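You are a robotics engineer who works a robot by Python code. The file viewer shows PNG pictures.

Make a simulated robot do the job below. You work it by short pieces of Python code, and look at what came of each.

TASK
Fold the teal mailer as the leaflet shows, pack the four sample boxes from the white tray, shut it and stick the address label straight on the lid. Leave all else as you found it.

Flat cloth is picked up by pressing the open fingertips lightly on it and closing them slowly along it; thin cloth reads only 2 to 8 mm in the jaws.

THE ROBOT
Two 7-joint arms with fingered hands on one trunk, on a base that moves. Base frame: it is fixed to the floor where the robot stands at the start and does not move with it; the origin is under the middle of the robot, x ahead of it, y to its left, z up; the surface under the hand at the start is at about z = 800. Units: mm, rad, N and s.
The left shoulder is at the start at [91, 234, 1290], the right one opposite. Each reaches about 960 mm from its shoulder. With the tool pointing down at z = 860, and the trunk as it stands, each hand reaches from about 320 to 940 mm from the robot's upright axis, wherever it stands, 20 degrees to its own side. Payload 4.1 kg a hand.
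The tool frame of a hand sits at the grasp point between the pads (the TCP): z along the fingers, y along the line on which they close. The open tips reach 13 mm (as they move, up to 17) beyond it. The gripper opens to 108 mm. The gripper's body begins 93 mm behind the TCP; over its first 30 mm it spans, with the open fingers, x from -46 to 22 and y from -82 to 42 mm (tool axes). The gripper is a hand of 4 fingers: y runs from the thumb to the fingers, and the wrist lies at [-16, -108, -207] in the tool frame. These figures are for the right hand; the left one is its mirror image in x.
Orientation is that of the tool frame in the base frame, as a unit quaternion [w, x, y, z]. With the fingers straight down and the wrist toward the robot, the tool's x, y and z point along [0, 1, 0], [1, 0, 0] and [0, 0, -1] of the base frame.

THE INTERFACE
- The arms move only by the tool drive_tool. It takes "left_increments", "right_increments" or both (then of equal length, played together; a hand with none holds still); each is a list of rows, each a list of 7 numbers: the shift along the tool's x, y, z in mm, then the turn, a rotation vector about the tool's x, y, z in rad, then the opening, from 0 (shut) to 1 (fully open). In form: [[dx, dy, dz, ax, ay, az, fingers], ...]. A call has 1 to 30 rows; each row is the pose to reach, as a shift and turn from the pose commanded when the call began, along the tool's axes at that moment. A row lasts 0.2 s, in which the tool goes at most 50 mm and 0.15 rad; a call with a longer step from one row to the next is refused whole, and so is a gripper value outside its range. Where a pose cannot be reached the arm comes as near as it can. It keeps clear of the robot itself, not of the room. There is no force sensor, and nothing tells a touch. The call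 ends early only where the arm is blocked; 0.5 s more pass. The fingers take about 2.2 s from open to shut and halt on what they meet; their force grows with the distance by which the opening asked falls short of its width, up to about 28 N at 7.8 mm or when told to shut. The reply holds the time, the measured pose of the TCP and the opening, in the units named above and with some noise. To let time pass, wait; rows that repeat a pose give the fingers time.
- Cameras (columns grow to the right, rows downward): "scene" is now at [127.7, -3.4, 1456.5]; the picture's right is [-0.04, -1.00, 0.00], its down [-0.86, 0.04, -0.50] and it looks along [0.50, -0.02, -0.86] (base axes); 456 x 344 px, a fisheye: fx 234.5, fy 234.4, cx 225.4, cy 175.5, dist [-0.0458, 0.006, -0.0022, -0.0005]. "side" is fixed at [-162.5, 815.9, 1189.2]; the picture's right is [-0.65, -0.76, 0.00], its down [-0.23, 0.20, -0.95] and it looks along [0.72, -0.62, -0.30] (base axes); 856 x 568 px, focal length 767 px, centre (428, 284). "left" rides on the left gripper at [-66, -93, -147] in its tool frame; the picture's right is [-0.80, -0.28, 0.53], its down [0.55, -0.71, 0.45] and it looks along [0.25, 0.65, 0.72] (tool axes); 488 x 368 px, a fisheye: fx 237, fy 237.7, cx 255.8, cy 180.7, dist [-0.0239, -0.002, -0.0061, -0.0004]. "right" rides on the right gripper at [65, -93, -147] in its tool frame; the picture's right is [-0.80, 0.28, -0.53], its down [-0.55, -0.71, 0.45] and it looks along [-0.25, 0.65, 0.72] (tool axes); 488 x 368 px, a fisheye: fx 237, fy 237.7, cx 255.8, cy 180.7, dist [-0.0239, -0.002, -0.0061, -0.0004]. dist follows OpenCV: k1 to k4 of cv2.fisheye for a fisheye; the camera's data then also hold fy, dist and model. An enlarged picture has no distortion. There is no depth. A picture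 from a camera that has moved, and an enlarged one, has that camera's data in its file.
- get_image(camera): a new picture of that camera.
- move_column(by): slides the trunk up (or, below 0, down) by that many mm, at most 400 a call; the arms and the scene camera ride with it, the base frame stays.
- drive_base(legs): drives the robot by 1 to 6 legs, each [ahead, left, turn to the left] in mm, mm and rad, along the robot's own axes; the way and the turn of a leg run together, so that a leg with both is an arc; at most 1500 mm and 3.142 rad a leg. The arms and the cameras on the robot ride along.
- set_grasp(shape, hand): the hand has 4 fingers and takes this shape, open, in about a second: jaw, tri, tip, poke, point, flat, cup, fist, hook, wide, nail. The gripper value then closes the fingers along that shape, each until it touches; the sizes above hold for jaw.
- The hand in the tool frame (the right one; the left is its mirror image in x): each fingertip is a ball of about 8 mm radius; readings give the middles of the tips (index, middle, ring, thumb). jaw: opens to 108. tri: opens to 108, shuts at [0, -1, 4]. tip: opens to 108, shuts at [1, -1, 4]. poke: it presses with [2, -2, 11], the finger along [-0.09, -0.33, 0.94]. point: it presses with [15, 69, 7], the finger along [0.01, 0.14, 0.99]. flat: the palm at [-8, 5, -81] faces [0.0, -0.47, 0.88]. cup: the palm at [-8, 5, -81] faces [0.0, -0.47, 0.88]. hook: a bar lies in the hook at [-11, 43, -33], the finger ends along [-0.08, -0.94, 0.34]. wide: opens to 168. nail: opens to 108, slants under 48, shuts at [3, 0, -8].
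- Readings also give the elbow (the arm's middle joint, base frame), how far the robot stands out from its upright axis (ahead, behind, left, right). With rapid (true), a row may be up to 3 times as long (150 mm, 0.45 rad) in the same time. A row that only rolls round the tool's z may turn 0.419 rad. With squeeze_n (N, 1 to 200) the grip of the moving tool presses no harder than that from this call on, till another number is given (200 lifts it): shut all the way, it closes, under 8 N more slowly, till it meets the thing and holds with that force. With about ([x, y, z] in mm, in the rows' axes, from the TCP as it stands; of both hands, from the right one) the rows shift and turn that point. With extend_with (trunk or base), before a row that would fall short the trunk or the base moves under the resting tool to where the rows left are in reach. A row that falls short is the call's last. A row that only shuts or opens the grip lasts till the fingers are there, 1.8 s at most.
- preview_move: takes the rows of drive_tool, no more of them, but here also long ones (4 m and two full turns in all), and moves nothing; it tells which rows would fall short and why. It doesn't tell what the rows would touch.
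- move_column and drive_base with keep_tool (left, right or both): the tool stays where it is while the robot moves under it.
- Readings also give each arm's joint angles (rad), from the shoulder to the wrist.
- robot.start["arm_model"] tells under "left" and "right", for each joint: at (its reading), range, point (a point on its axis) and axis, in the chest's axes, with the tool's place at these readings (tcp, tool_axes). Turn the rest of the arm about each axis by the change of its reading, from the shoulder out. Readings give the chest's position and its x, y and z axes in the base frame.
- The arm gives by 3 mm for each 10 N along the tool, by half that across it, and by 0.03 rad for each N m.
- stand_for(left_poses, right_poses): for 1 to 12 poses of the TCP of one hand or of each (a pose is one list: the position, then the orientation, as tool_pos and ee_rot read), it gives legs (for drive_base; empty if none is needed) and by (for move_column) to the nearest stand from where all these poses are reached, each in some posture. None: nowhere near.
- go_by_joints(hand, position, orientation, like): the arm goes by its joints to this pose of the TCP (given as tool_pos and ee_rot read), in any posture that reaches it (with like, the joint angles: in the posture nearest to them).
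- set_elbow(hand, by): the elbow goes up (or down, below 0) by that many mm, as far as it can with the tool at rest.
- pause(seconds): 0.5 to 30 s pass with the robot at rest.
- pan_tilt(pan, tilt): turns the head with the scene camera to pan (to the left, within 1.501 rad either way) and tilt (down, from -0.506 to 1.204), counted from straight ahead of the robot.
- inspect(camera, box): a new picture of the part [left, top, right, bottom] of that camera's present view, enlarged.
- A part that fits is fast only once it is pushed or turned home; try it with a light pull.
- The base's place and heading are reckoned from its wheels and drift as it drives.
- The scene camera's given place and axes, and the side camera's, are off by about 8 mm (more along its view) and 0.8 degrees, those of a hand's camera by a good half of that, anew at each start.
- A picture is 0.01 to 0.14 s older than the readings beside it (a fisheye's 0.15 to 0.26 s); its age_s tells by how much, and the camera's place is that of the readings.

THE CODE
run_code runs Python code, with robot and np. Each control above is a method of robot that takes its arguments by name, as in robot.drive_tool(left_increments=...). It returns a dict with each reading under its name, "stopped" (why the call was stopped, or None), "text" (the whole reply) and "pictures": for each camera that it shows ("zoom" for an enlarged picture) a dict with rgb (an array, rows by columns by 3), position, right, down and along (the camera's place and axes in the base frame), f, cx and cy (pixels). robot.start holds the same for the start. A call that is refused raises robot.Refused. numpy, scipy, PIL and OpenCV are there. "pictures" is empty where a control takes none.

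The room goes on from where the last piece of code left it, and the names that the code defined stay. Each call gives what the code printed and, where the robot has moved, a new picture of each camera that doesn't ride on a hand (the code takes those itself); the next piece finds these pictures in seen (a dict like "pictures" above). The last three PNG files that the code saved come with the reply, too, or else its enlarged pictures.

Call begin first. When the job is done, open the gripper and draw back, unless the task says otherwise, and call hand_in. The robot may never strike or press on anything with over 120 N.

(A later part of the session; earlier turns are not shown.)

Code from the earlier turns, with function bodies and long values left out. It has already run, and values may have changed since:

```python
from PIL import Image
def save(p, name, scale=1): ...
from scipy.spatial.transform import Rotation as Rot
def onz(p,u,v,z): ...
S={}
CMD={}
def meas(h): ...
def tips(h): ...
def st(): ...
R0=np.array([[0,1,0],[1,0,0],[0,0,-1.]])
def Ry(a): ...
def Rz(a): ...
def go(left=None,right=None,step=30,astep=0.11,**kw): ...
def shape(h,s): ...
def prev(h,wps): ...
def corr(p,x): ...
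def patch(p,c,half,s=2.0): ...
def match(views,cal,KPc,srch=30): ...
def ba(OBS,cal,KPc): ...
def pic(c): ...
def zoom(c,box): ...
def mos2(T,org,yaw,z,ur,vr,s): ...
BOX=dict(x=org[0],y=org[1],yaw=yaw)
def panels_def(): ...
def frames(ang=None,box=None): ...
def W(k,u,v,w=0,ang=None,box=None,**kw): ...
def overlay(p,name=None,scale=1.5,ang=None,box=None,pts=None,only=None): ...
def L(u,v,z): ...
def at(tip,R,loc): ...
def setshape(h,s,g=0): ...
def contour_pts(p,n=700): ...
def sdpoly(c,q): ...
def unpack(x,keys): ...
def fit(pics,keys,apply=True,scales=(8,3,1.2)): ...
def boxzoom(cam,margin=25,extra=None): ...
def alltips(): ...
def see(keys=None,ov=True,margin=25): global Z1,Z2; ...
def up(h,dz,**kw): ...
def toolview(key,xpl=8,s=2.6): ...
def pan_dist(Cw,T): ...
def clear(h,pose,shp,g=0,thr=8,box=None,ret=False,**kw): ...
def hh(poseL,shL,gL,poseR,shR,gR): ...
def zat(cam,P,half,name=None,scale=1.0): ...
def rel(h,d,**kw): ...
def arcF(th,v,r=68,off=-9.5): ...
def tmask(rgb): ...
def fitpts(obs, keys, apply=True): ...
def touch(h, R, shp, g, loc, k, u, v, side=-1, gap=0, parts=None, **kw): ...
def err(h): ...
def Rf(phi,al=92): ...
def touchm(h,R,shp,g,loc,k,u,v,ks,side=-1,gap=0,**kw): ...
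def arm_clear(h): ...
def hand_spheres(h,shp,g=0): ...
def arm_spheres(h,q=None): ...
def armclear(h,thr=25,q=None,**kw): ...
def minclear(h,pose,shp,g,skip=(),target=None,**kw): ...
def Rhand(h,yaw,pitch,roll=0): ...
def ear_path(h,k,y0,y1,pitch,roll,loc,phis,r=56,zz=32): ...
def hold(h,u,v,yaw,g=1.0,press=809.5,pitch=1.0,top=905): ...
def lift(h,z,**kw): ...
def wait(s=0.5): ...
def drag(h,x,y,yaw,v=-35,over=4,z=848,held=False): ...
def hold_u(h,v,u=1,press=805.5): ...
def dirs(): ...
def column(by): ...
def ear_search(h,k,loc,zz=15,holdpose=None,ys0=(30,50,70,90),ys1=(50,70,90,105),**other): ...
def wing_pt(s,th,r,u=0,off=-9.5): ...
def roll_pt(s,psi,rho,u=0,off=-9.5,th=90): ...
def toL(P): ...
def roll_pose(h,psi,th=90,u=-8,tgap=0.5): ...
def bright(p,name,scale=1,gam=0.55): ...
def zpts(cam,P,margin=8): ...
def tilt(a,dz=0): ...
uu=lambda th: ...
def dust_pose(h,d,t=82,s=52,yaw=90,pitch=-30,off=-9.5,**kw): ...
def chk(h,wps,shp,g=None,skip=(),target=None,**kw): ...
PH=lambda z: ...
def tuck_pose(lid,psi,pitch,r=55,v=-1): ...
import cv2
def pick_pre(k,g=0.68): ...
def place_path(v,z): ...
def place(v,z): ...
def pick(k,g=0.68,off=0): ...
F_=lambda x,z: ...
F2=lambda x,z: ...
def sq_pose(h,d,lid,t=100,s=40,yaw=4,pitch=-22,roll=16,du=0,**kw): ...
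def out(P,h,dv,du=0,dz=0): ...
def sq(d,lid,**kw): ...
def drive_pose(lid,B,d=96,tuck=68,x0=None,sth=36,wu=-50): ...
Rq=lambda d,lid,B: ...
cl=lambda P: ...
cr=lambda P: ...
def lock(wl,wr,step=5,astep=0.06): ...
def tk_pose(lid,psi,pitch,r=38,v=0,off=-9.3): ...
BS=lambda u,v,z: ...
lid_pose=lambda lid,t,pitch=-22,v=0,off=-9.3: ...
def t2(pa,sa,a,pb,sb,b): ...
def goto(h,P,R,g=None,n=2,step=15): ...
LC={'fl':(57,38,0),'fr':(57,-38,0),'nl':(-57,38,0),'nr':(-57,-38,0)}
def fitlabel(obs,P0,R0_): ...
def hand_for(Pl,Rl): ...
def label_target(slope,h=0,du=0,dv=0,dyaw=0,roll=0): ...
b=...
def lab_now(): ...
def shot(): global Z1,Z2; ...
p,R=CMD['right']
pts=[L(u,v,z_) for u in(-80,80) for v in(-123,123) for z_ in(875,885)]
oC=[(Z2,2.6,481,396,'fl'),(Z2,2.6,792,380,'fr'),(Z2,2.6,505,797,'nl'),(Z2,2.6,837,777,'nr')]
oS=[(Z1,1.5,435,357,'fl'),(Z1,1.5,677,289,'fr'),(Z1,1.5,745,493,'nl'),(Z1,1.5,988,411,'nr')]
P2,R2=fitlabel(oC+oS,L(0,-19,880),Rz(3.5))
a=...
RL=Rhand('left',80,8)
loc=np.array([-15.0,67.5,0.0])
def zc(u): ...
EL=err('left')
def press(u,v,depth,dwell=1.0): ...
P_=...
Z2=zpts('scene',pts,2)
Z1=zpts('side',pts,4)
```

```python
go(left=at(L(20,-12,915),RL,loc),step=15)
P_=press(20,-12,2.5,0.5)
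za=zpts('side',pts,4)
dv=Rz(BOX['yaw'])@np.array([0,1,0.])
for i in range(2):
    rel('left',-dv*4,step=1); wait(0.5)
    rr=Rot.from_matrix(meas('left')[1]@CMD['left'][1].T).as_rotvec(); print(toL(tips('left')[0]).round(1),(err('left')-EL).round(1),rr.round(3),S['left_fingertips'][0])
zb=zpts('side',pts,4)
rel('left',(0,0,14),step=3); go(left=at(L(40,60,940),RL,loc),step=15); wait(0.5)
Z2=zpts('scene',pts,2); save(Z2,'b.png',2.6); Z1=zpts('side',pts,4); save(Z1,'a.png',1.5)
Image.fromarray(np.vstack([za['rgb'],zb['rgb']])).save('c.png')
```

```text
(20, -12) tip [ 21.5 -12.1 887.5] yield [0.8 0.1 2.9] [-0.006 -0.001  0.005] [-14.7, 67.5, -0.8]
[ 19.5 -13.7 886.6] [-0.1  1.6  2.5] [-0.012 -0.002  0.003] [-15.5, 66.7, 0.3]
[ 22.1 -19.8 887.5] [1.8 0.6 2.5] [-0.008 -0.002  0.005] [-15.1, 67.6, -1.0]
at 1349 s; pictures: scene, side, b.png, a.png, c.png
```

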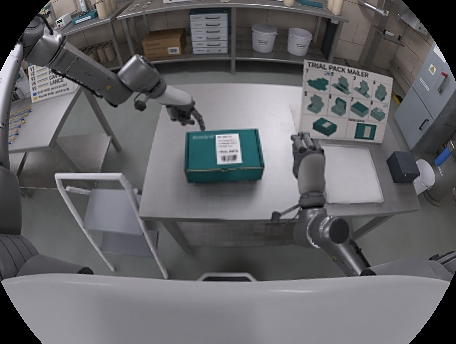

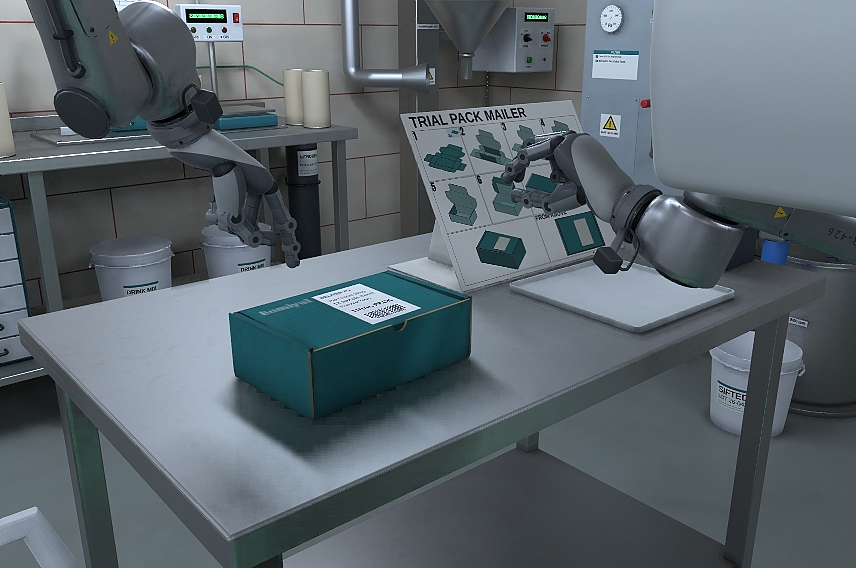

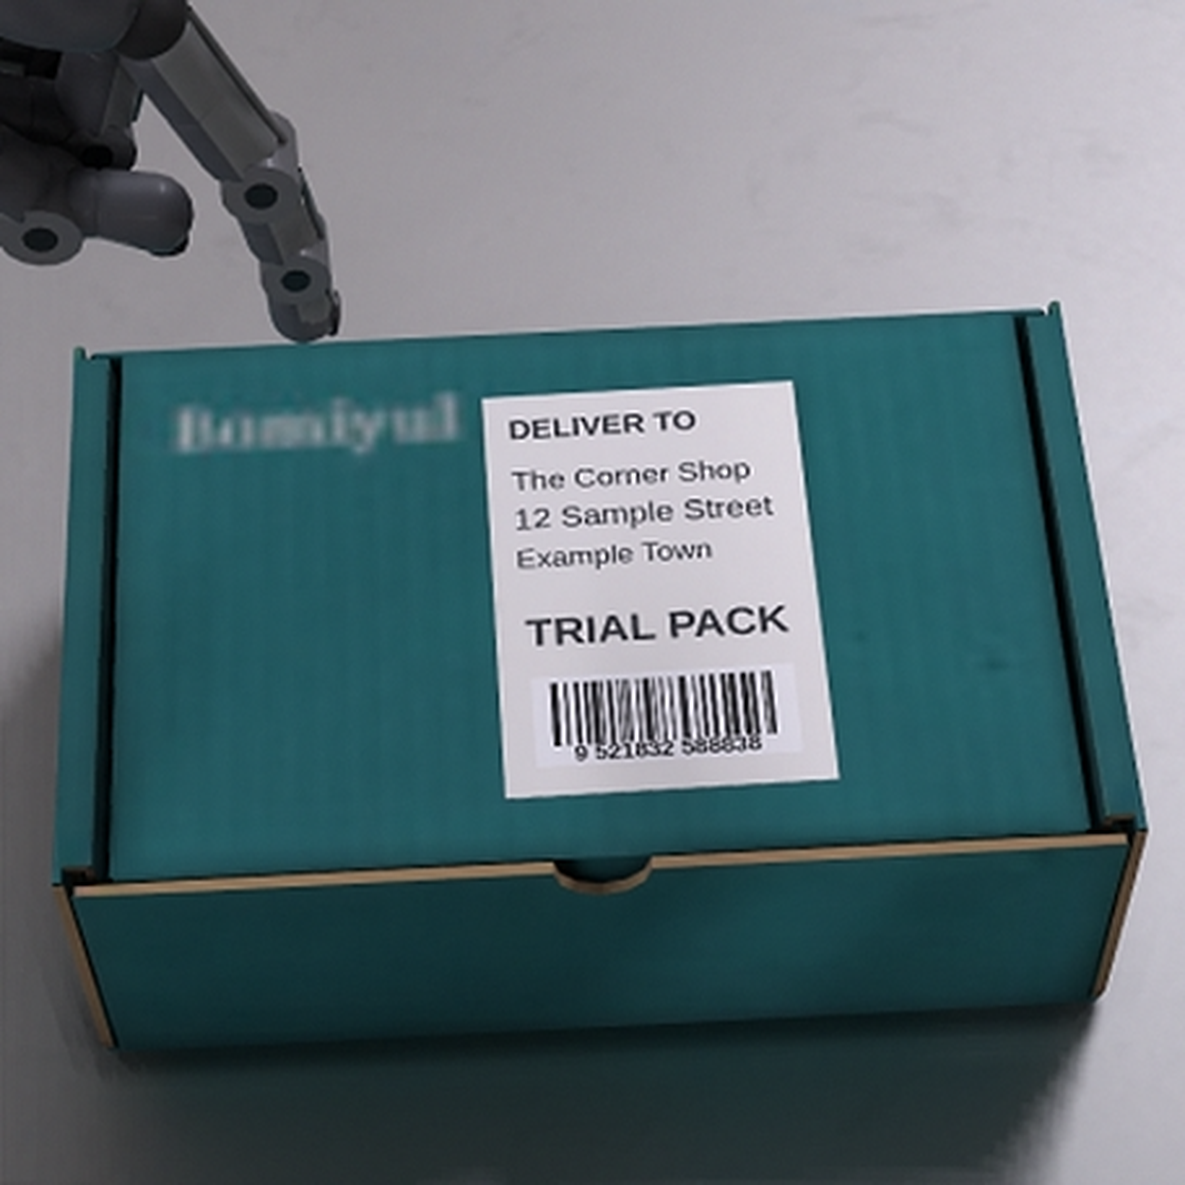

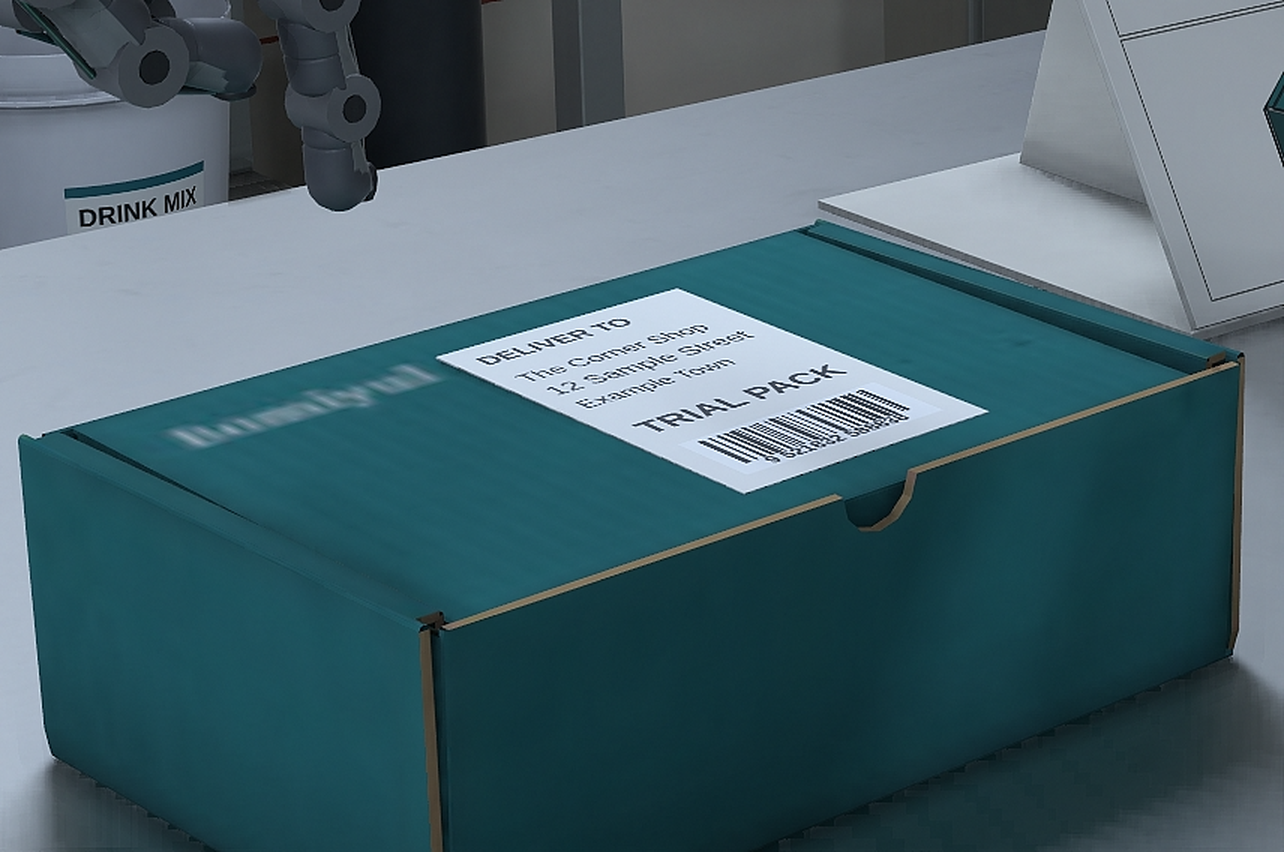

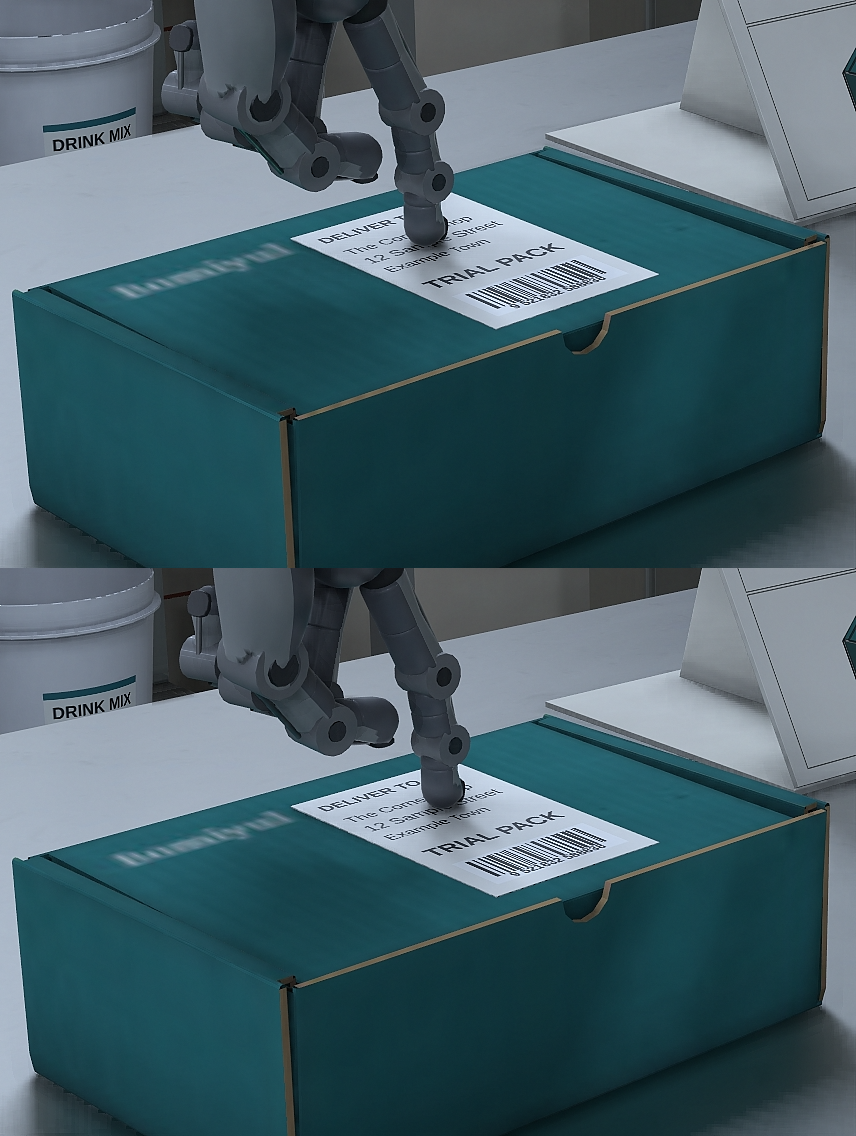

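```python
wl=[(CMD['left'][0]+[0,20,70],CMD['left'][1]),((500,560,1060),Rhand('left',55,-15))]
wr=[((450,60,1090),Ry(-60)@R0)]
print(chk('left',wl,'point',0),chk('right',wr,'tri',0.1))
r=prev('left',wl); r=prev('right',wr)
go(left=wl,right=wr,step=20)
shape('left','jaw'); shape('right','jaw'); wait(3); st()
print(clear('left',meas('left'),'jaw',1,thr=150),clear('right',meas('right'),'jaw',1,thr=150))
a=robot.start['pictures']['side']['rgb']; b=pic('side')['rgb']
Image.fromarray(np.vstack([a,b])).save('a.png')
ga=cv2.cvtColor(a,cv2.COLOR_RGB2GRAY); gb=cv2.cvtColor(b,cv2.COLOR_RGB2GRAY)
Image.fromarray(np.dstack([ga,gb,gb])).resize((1284,852)).save('b.png')
p=pic('scene'); save(p,'c.png',2.4)
```

```text
((58.7, 'lid', 'itip'), 0, 26) ((99, '', ''), 0, 14)
every row is in reach
left fingertips at the last pose, as now bent (base frame): [[526.0, 497.0, 1078.0], [490.0, 583.0, 1117.0], [500.0, 596.0, 1124.0], [504.0, 531.0, 1097.0]]
right hand would fall short: row 1 (row 1: joint 4, 5 at its end (1 is at the shoulder); short by 45.0 mm and 0.07 rad; another posture of the arm reaches the last pose; with extend_with the robot looks for a place from which the rows are in reach)
right fingertips at the last pose, as now bent (base frame): [[459.0, 69.0, 1098.0], [459.0, 51.0, 1098.0], [394.0, 33.0, 1114.0], [446.0, 60.0, 1078.0]]
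MSG {'right hand out of reach, approached as far as the arm can': 'row 4 (row 4: joint 4, 5 at its end (1 is at the shoulder); short by 9.0 mm and 0.017 rad)'}
STOPPED: None ['left', 'right']
left point p [ 574.2  472.1 1018.4] err [ 74.2 -87.9 -41.6] rot err [ 0.37   0.182 -0.423] gap 0.2 q [ 1.97  0.88 -2.57  1.76  0.13  0.36  1.45] elb [ 376.  695. 1476.]
right tri p [ 457.6   88.1 1057.4] err [  7.6  28.1 -32.6] rot err [-0.   -0.08 -0.  ] gap 5.5 q [-0.37  0.32 -0.05  2.52  2.84  0.39 -2.58] elb [-81. -44. 942.]
t 1350.8 stopped None
Traceback (most recent call last):
  File "code190", line 5, in <module>
    go(left=wl,right=wr,step=20)
    ~~^^^^^^^^^^^^^^^^^^^^^^^^^^
  File "code7", line 68, in go
    return play(seqs,**kw)
  File "code14", line 25, in play
    raise RuntimeError('move ended early')
RuntimeError: move ended early
at 1351 s; pictures: scene, side
```

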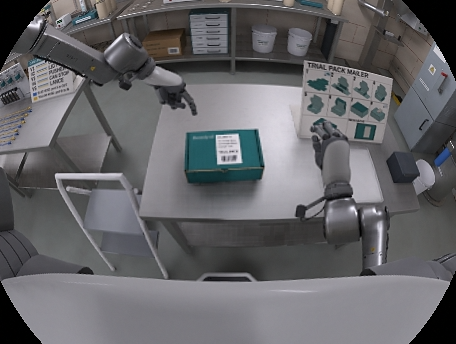

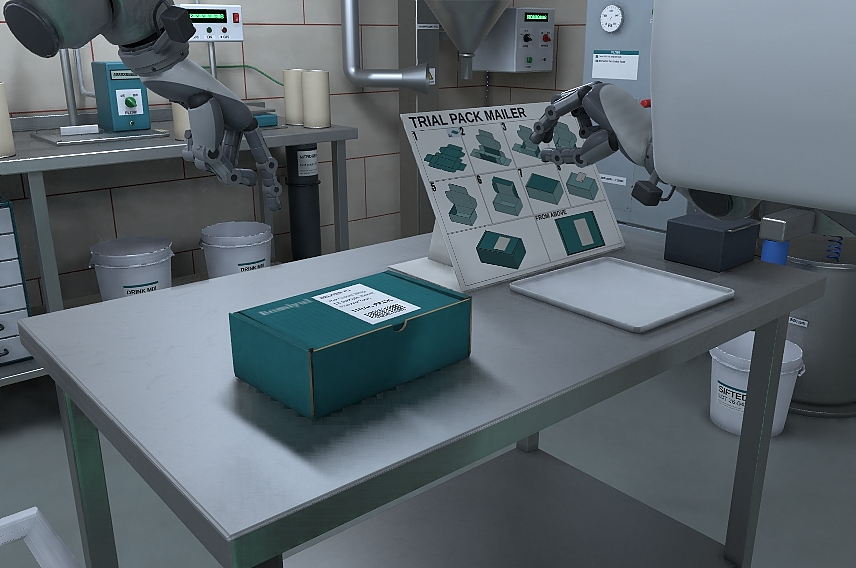

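```python
wl=[((520,560,1050),Rhand('left',60,-12))]
wr=[((470,0,1020),Ry(-70)@R0)]
print(chk('left',wl,'point',0),chk('right',wr,'tri',0.1))
r1=prev('left',wl); r2=prev('right',wr)
if r1['text'].startswith('every'): go(left=wl,step=20)
if r2['text'].startswith('every'): go(right=wr,step=20)
shape('left','jaw'); shape('right','jaw'); wait(3); st()
print(clear('left',meas('left'),'jaw',1,thr=120),clear('right',meas('right'),'jaw',1,thr=120))
a=robot.start['pictures']['side']['rgb']; b=pic('side')['rgb']
Image.fromarray(np.vstack([a,b])).save('a.png')
ga=cv2.cvtColor(a,cv2.COLOR_RGB2GRAY); gb=cv2.cvtColor(b,cv2.COLOR_RGB2GRAY)
Image.fromarray(np.dstack([ga,gb,gb])).resize((1284,852)).save('b.png')
Z2=zpts('scene',pts,6); save(Z2,'c.png',2.4)
```

```text
((99, '', ''), 0, 14) ((99, '', ''), 0, 13)
every row is in reach
left fingertips at the last pose, as now bent (base frame): [[545.0, 496.0, 1065.0], [519.0, 583.0, 1109.0], [530.0, 595.0, 1115.0], [527.0, 531.0, 1086.0]]
every row is in reach
right fingertips at the last pose, as now bent (base frame): [[476.0, 9.0, 1028.0], [476.0, -9.0, 1027.0], [410.0, -27.0, 1033.0], [468.0, 0.0, 1006.0]]
left jaw p [ 522.9  560.3 1051.6] err [2.9 0.3 1.6] rot err [ 0.001 -0.002 -0.004] gap 105.7 q [ 1.63  1.5  -2.2   2.09  0.07  0.12  1.33] elb [ 227.  878. 1406.]
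right jaw p [ 469.4   -0.  1020.2] err [-0.6 -0.   0.2] rot err [-0.002  0.005 -0.002] gap 105.7 q [-0.43  0.38  0.1   2.35  2.52  0.1  -2.12] elb [-102.  -63.  960.]
t 1358.9 stopped None
{} {}
at 1359 s; pictures: scene, side, a.png, b.png, c.png
```

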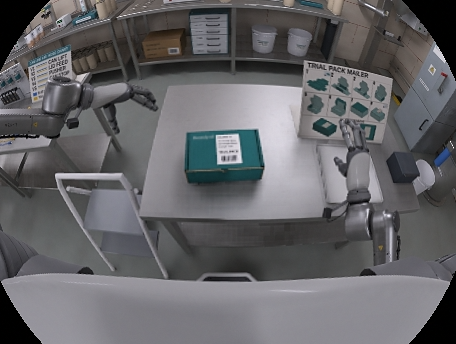

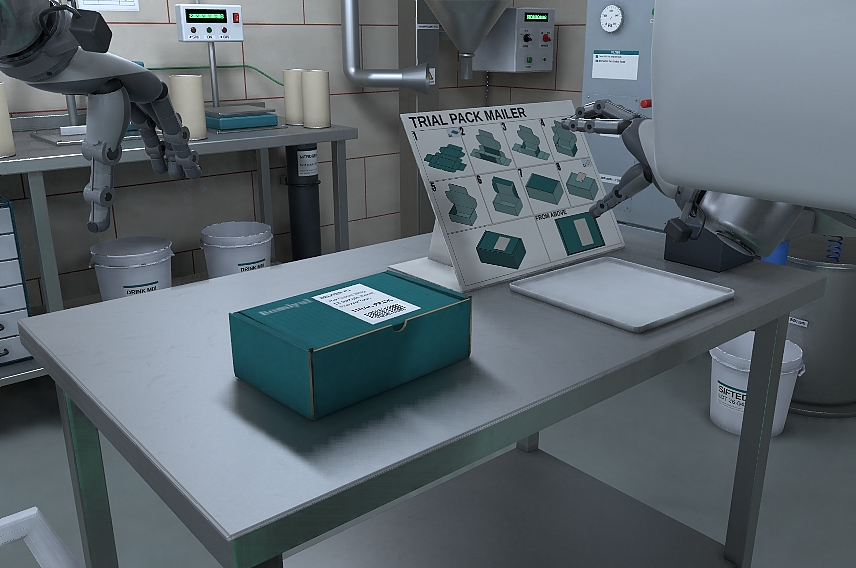

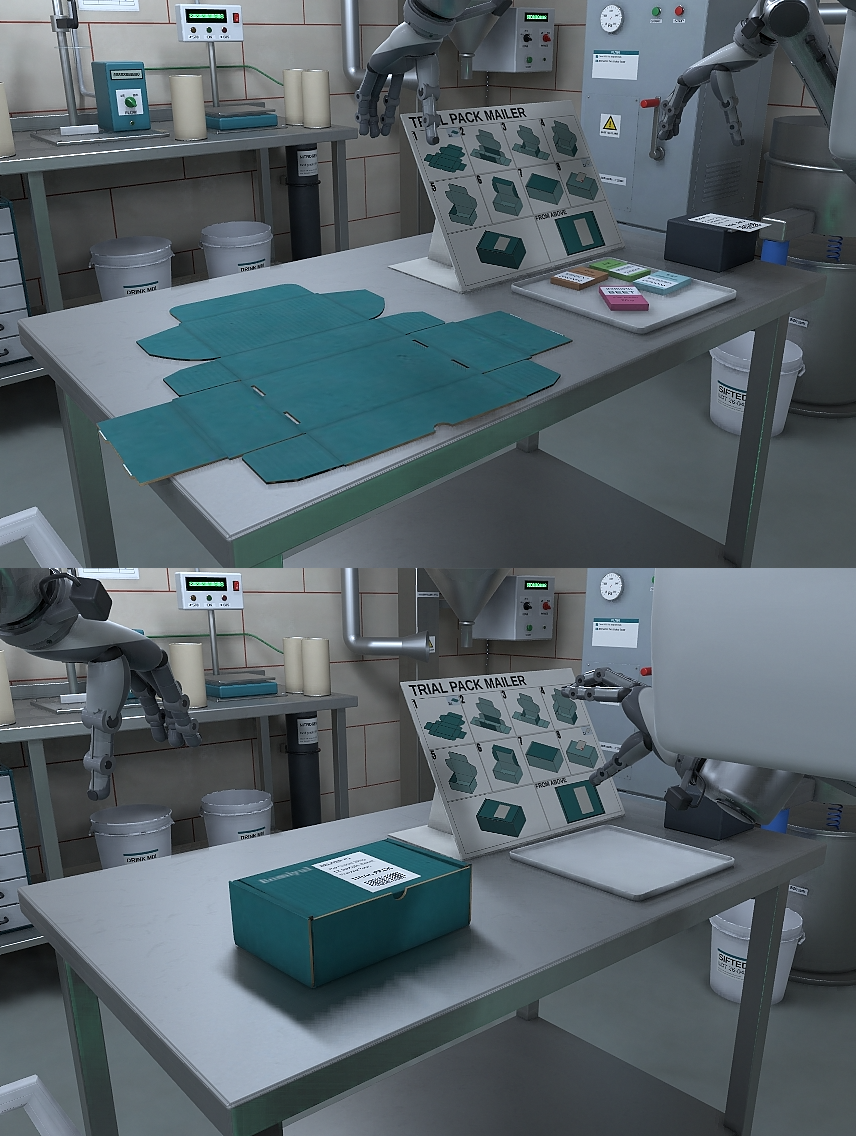

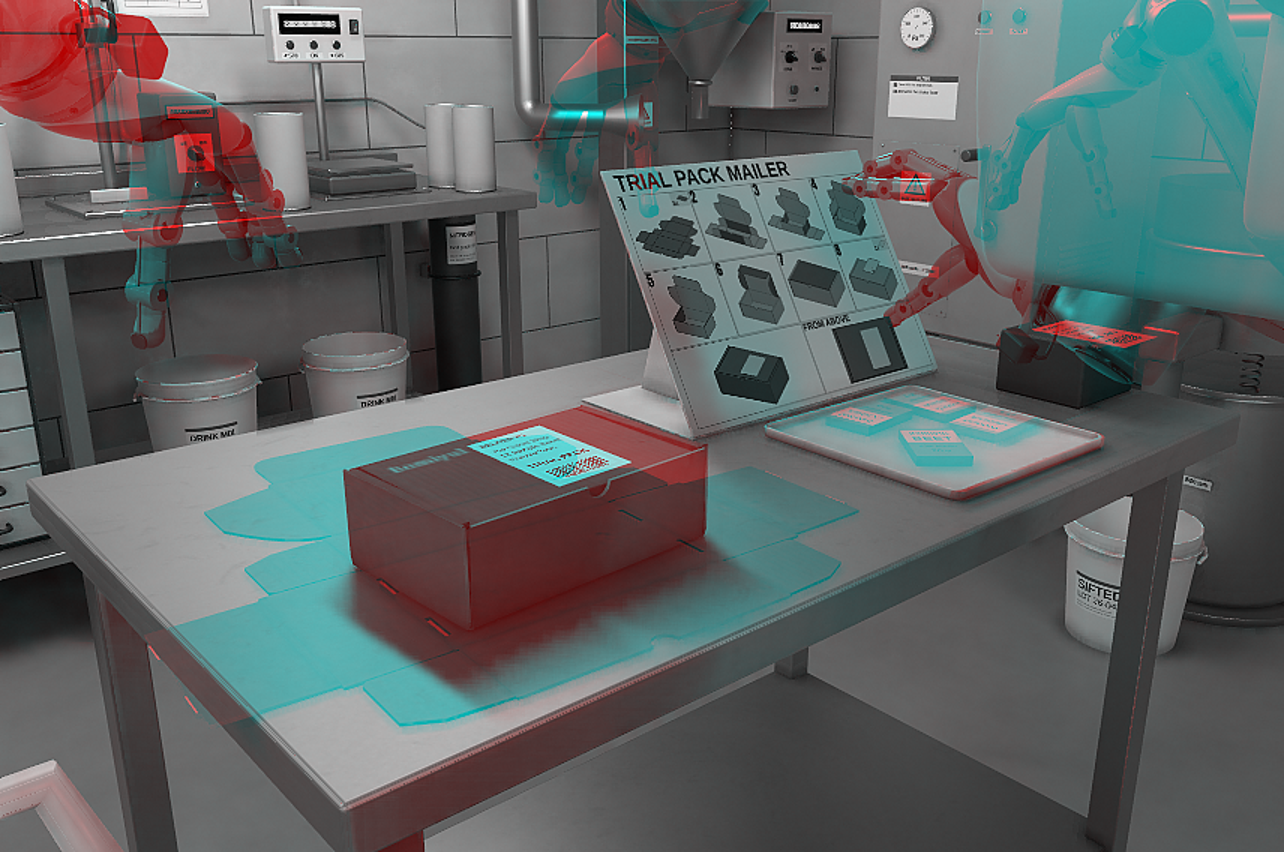

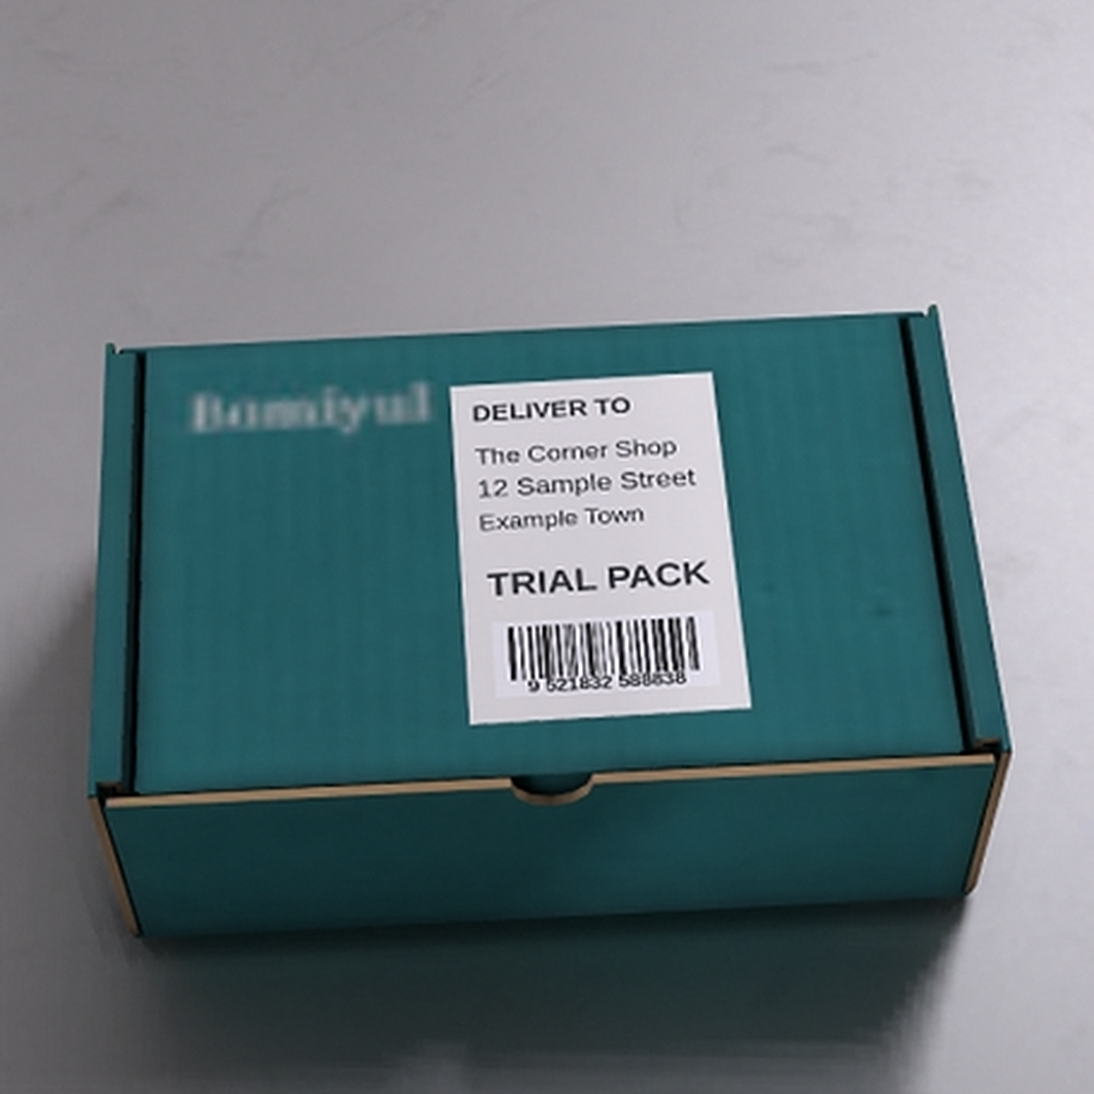

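```python
z=zoom('scene',[296,56,398,148]); save(z,'a.png',2.6)
z=zoom('side',[545,145,615,205]); save(z,'b.png',1.3)
```

```text
at 1359 s; pictures: a.png, b.png
```

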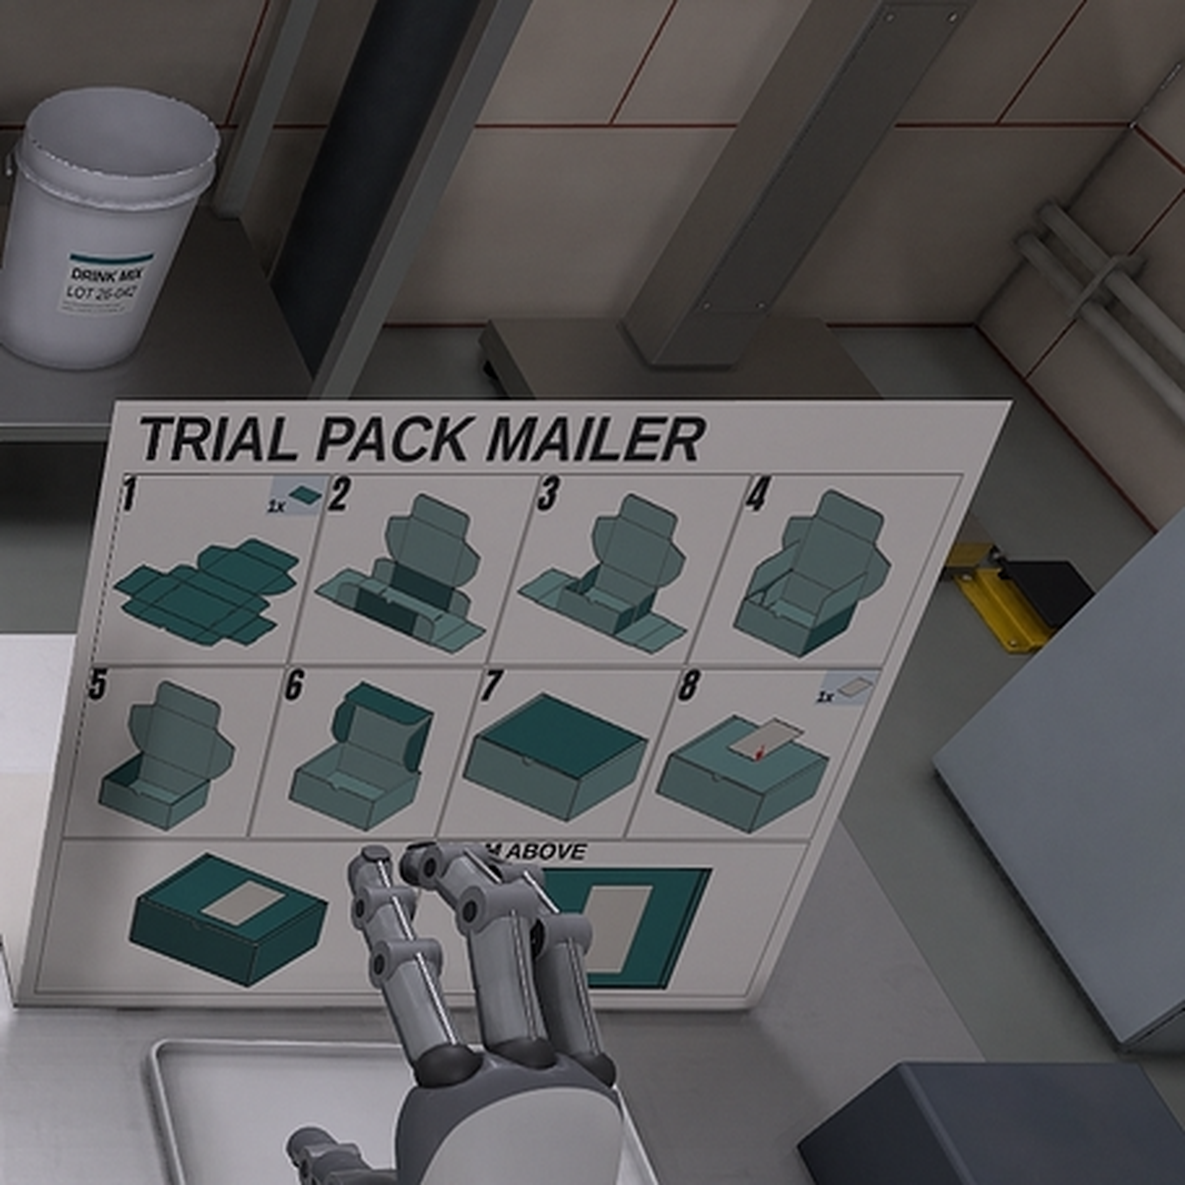

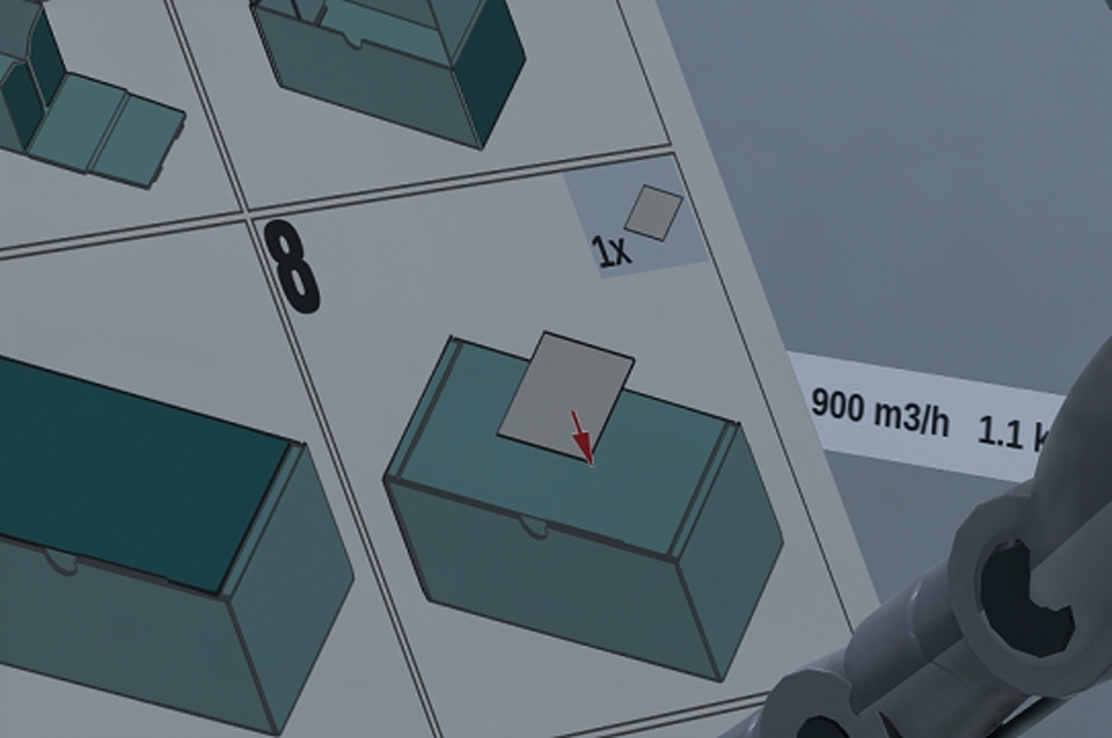

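Request:
hand_in()

```text
Handed in.
```

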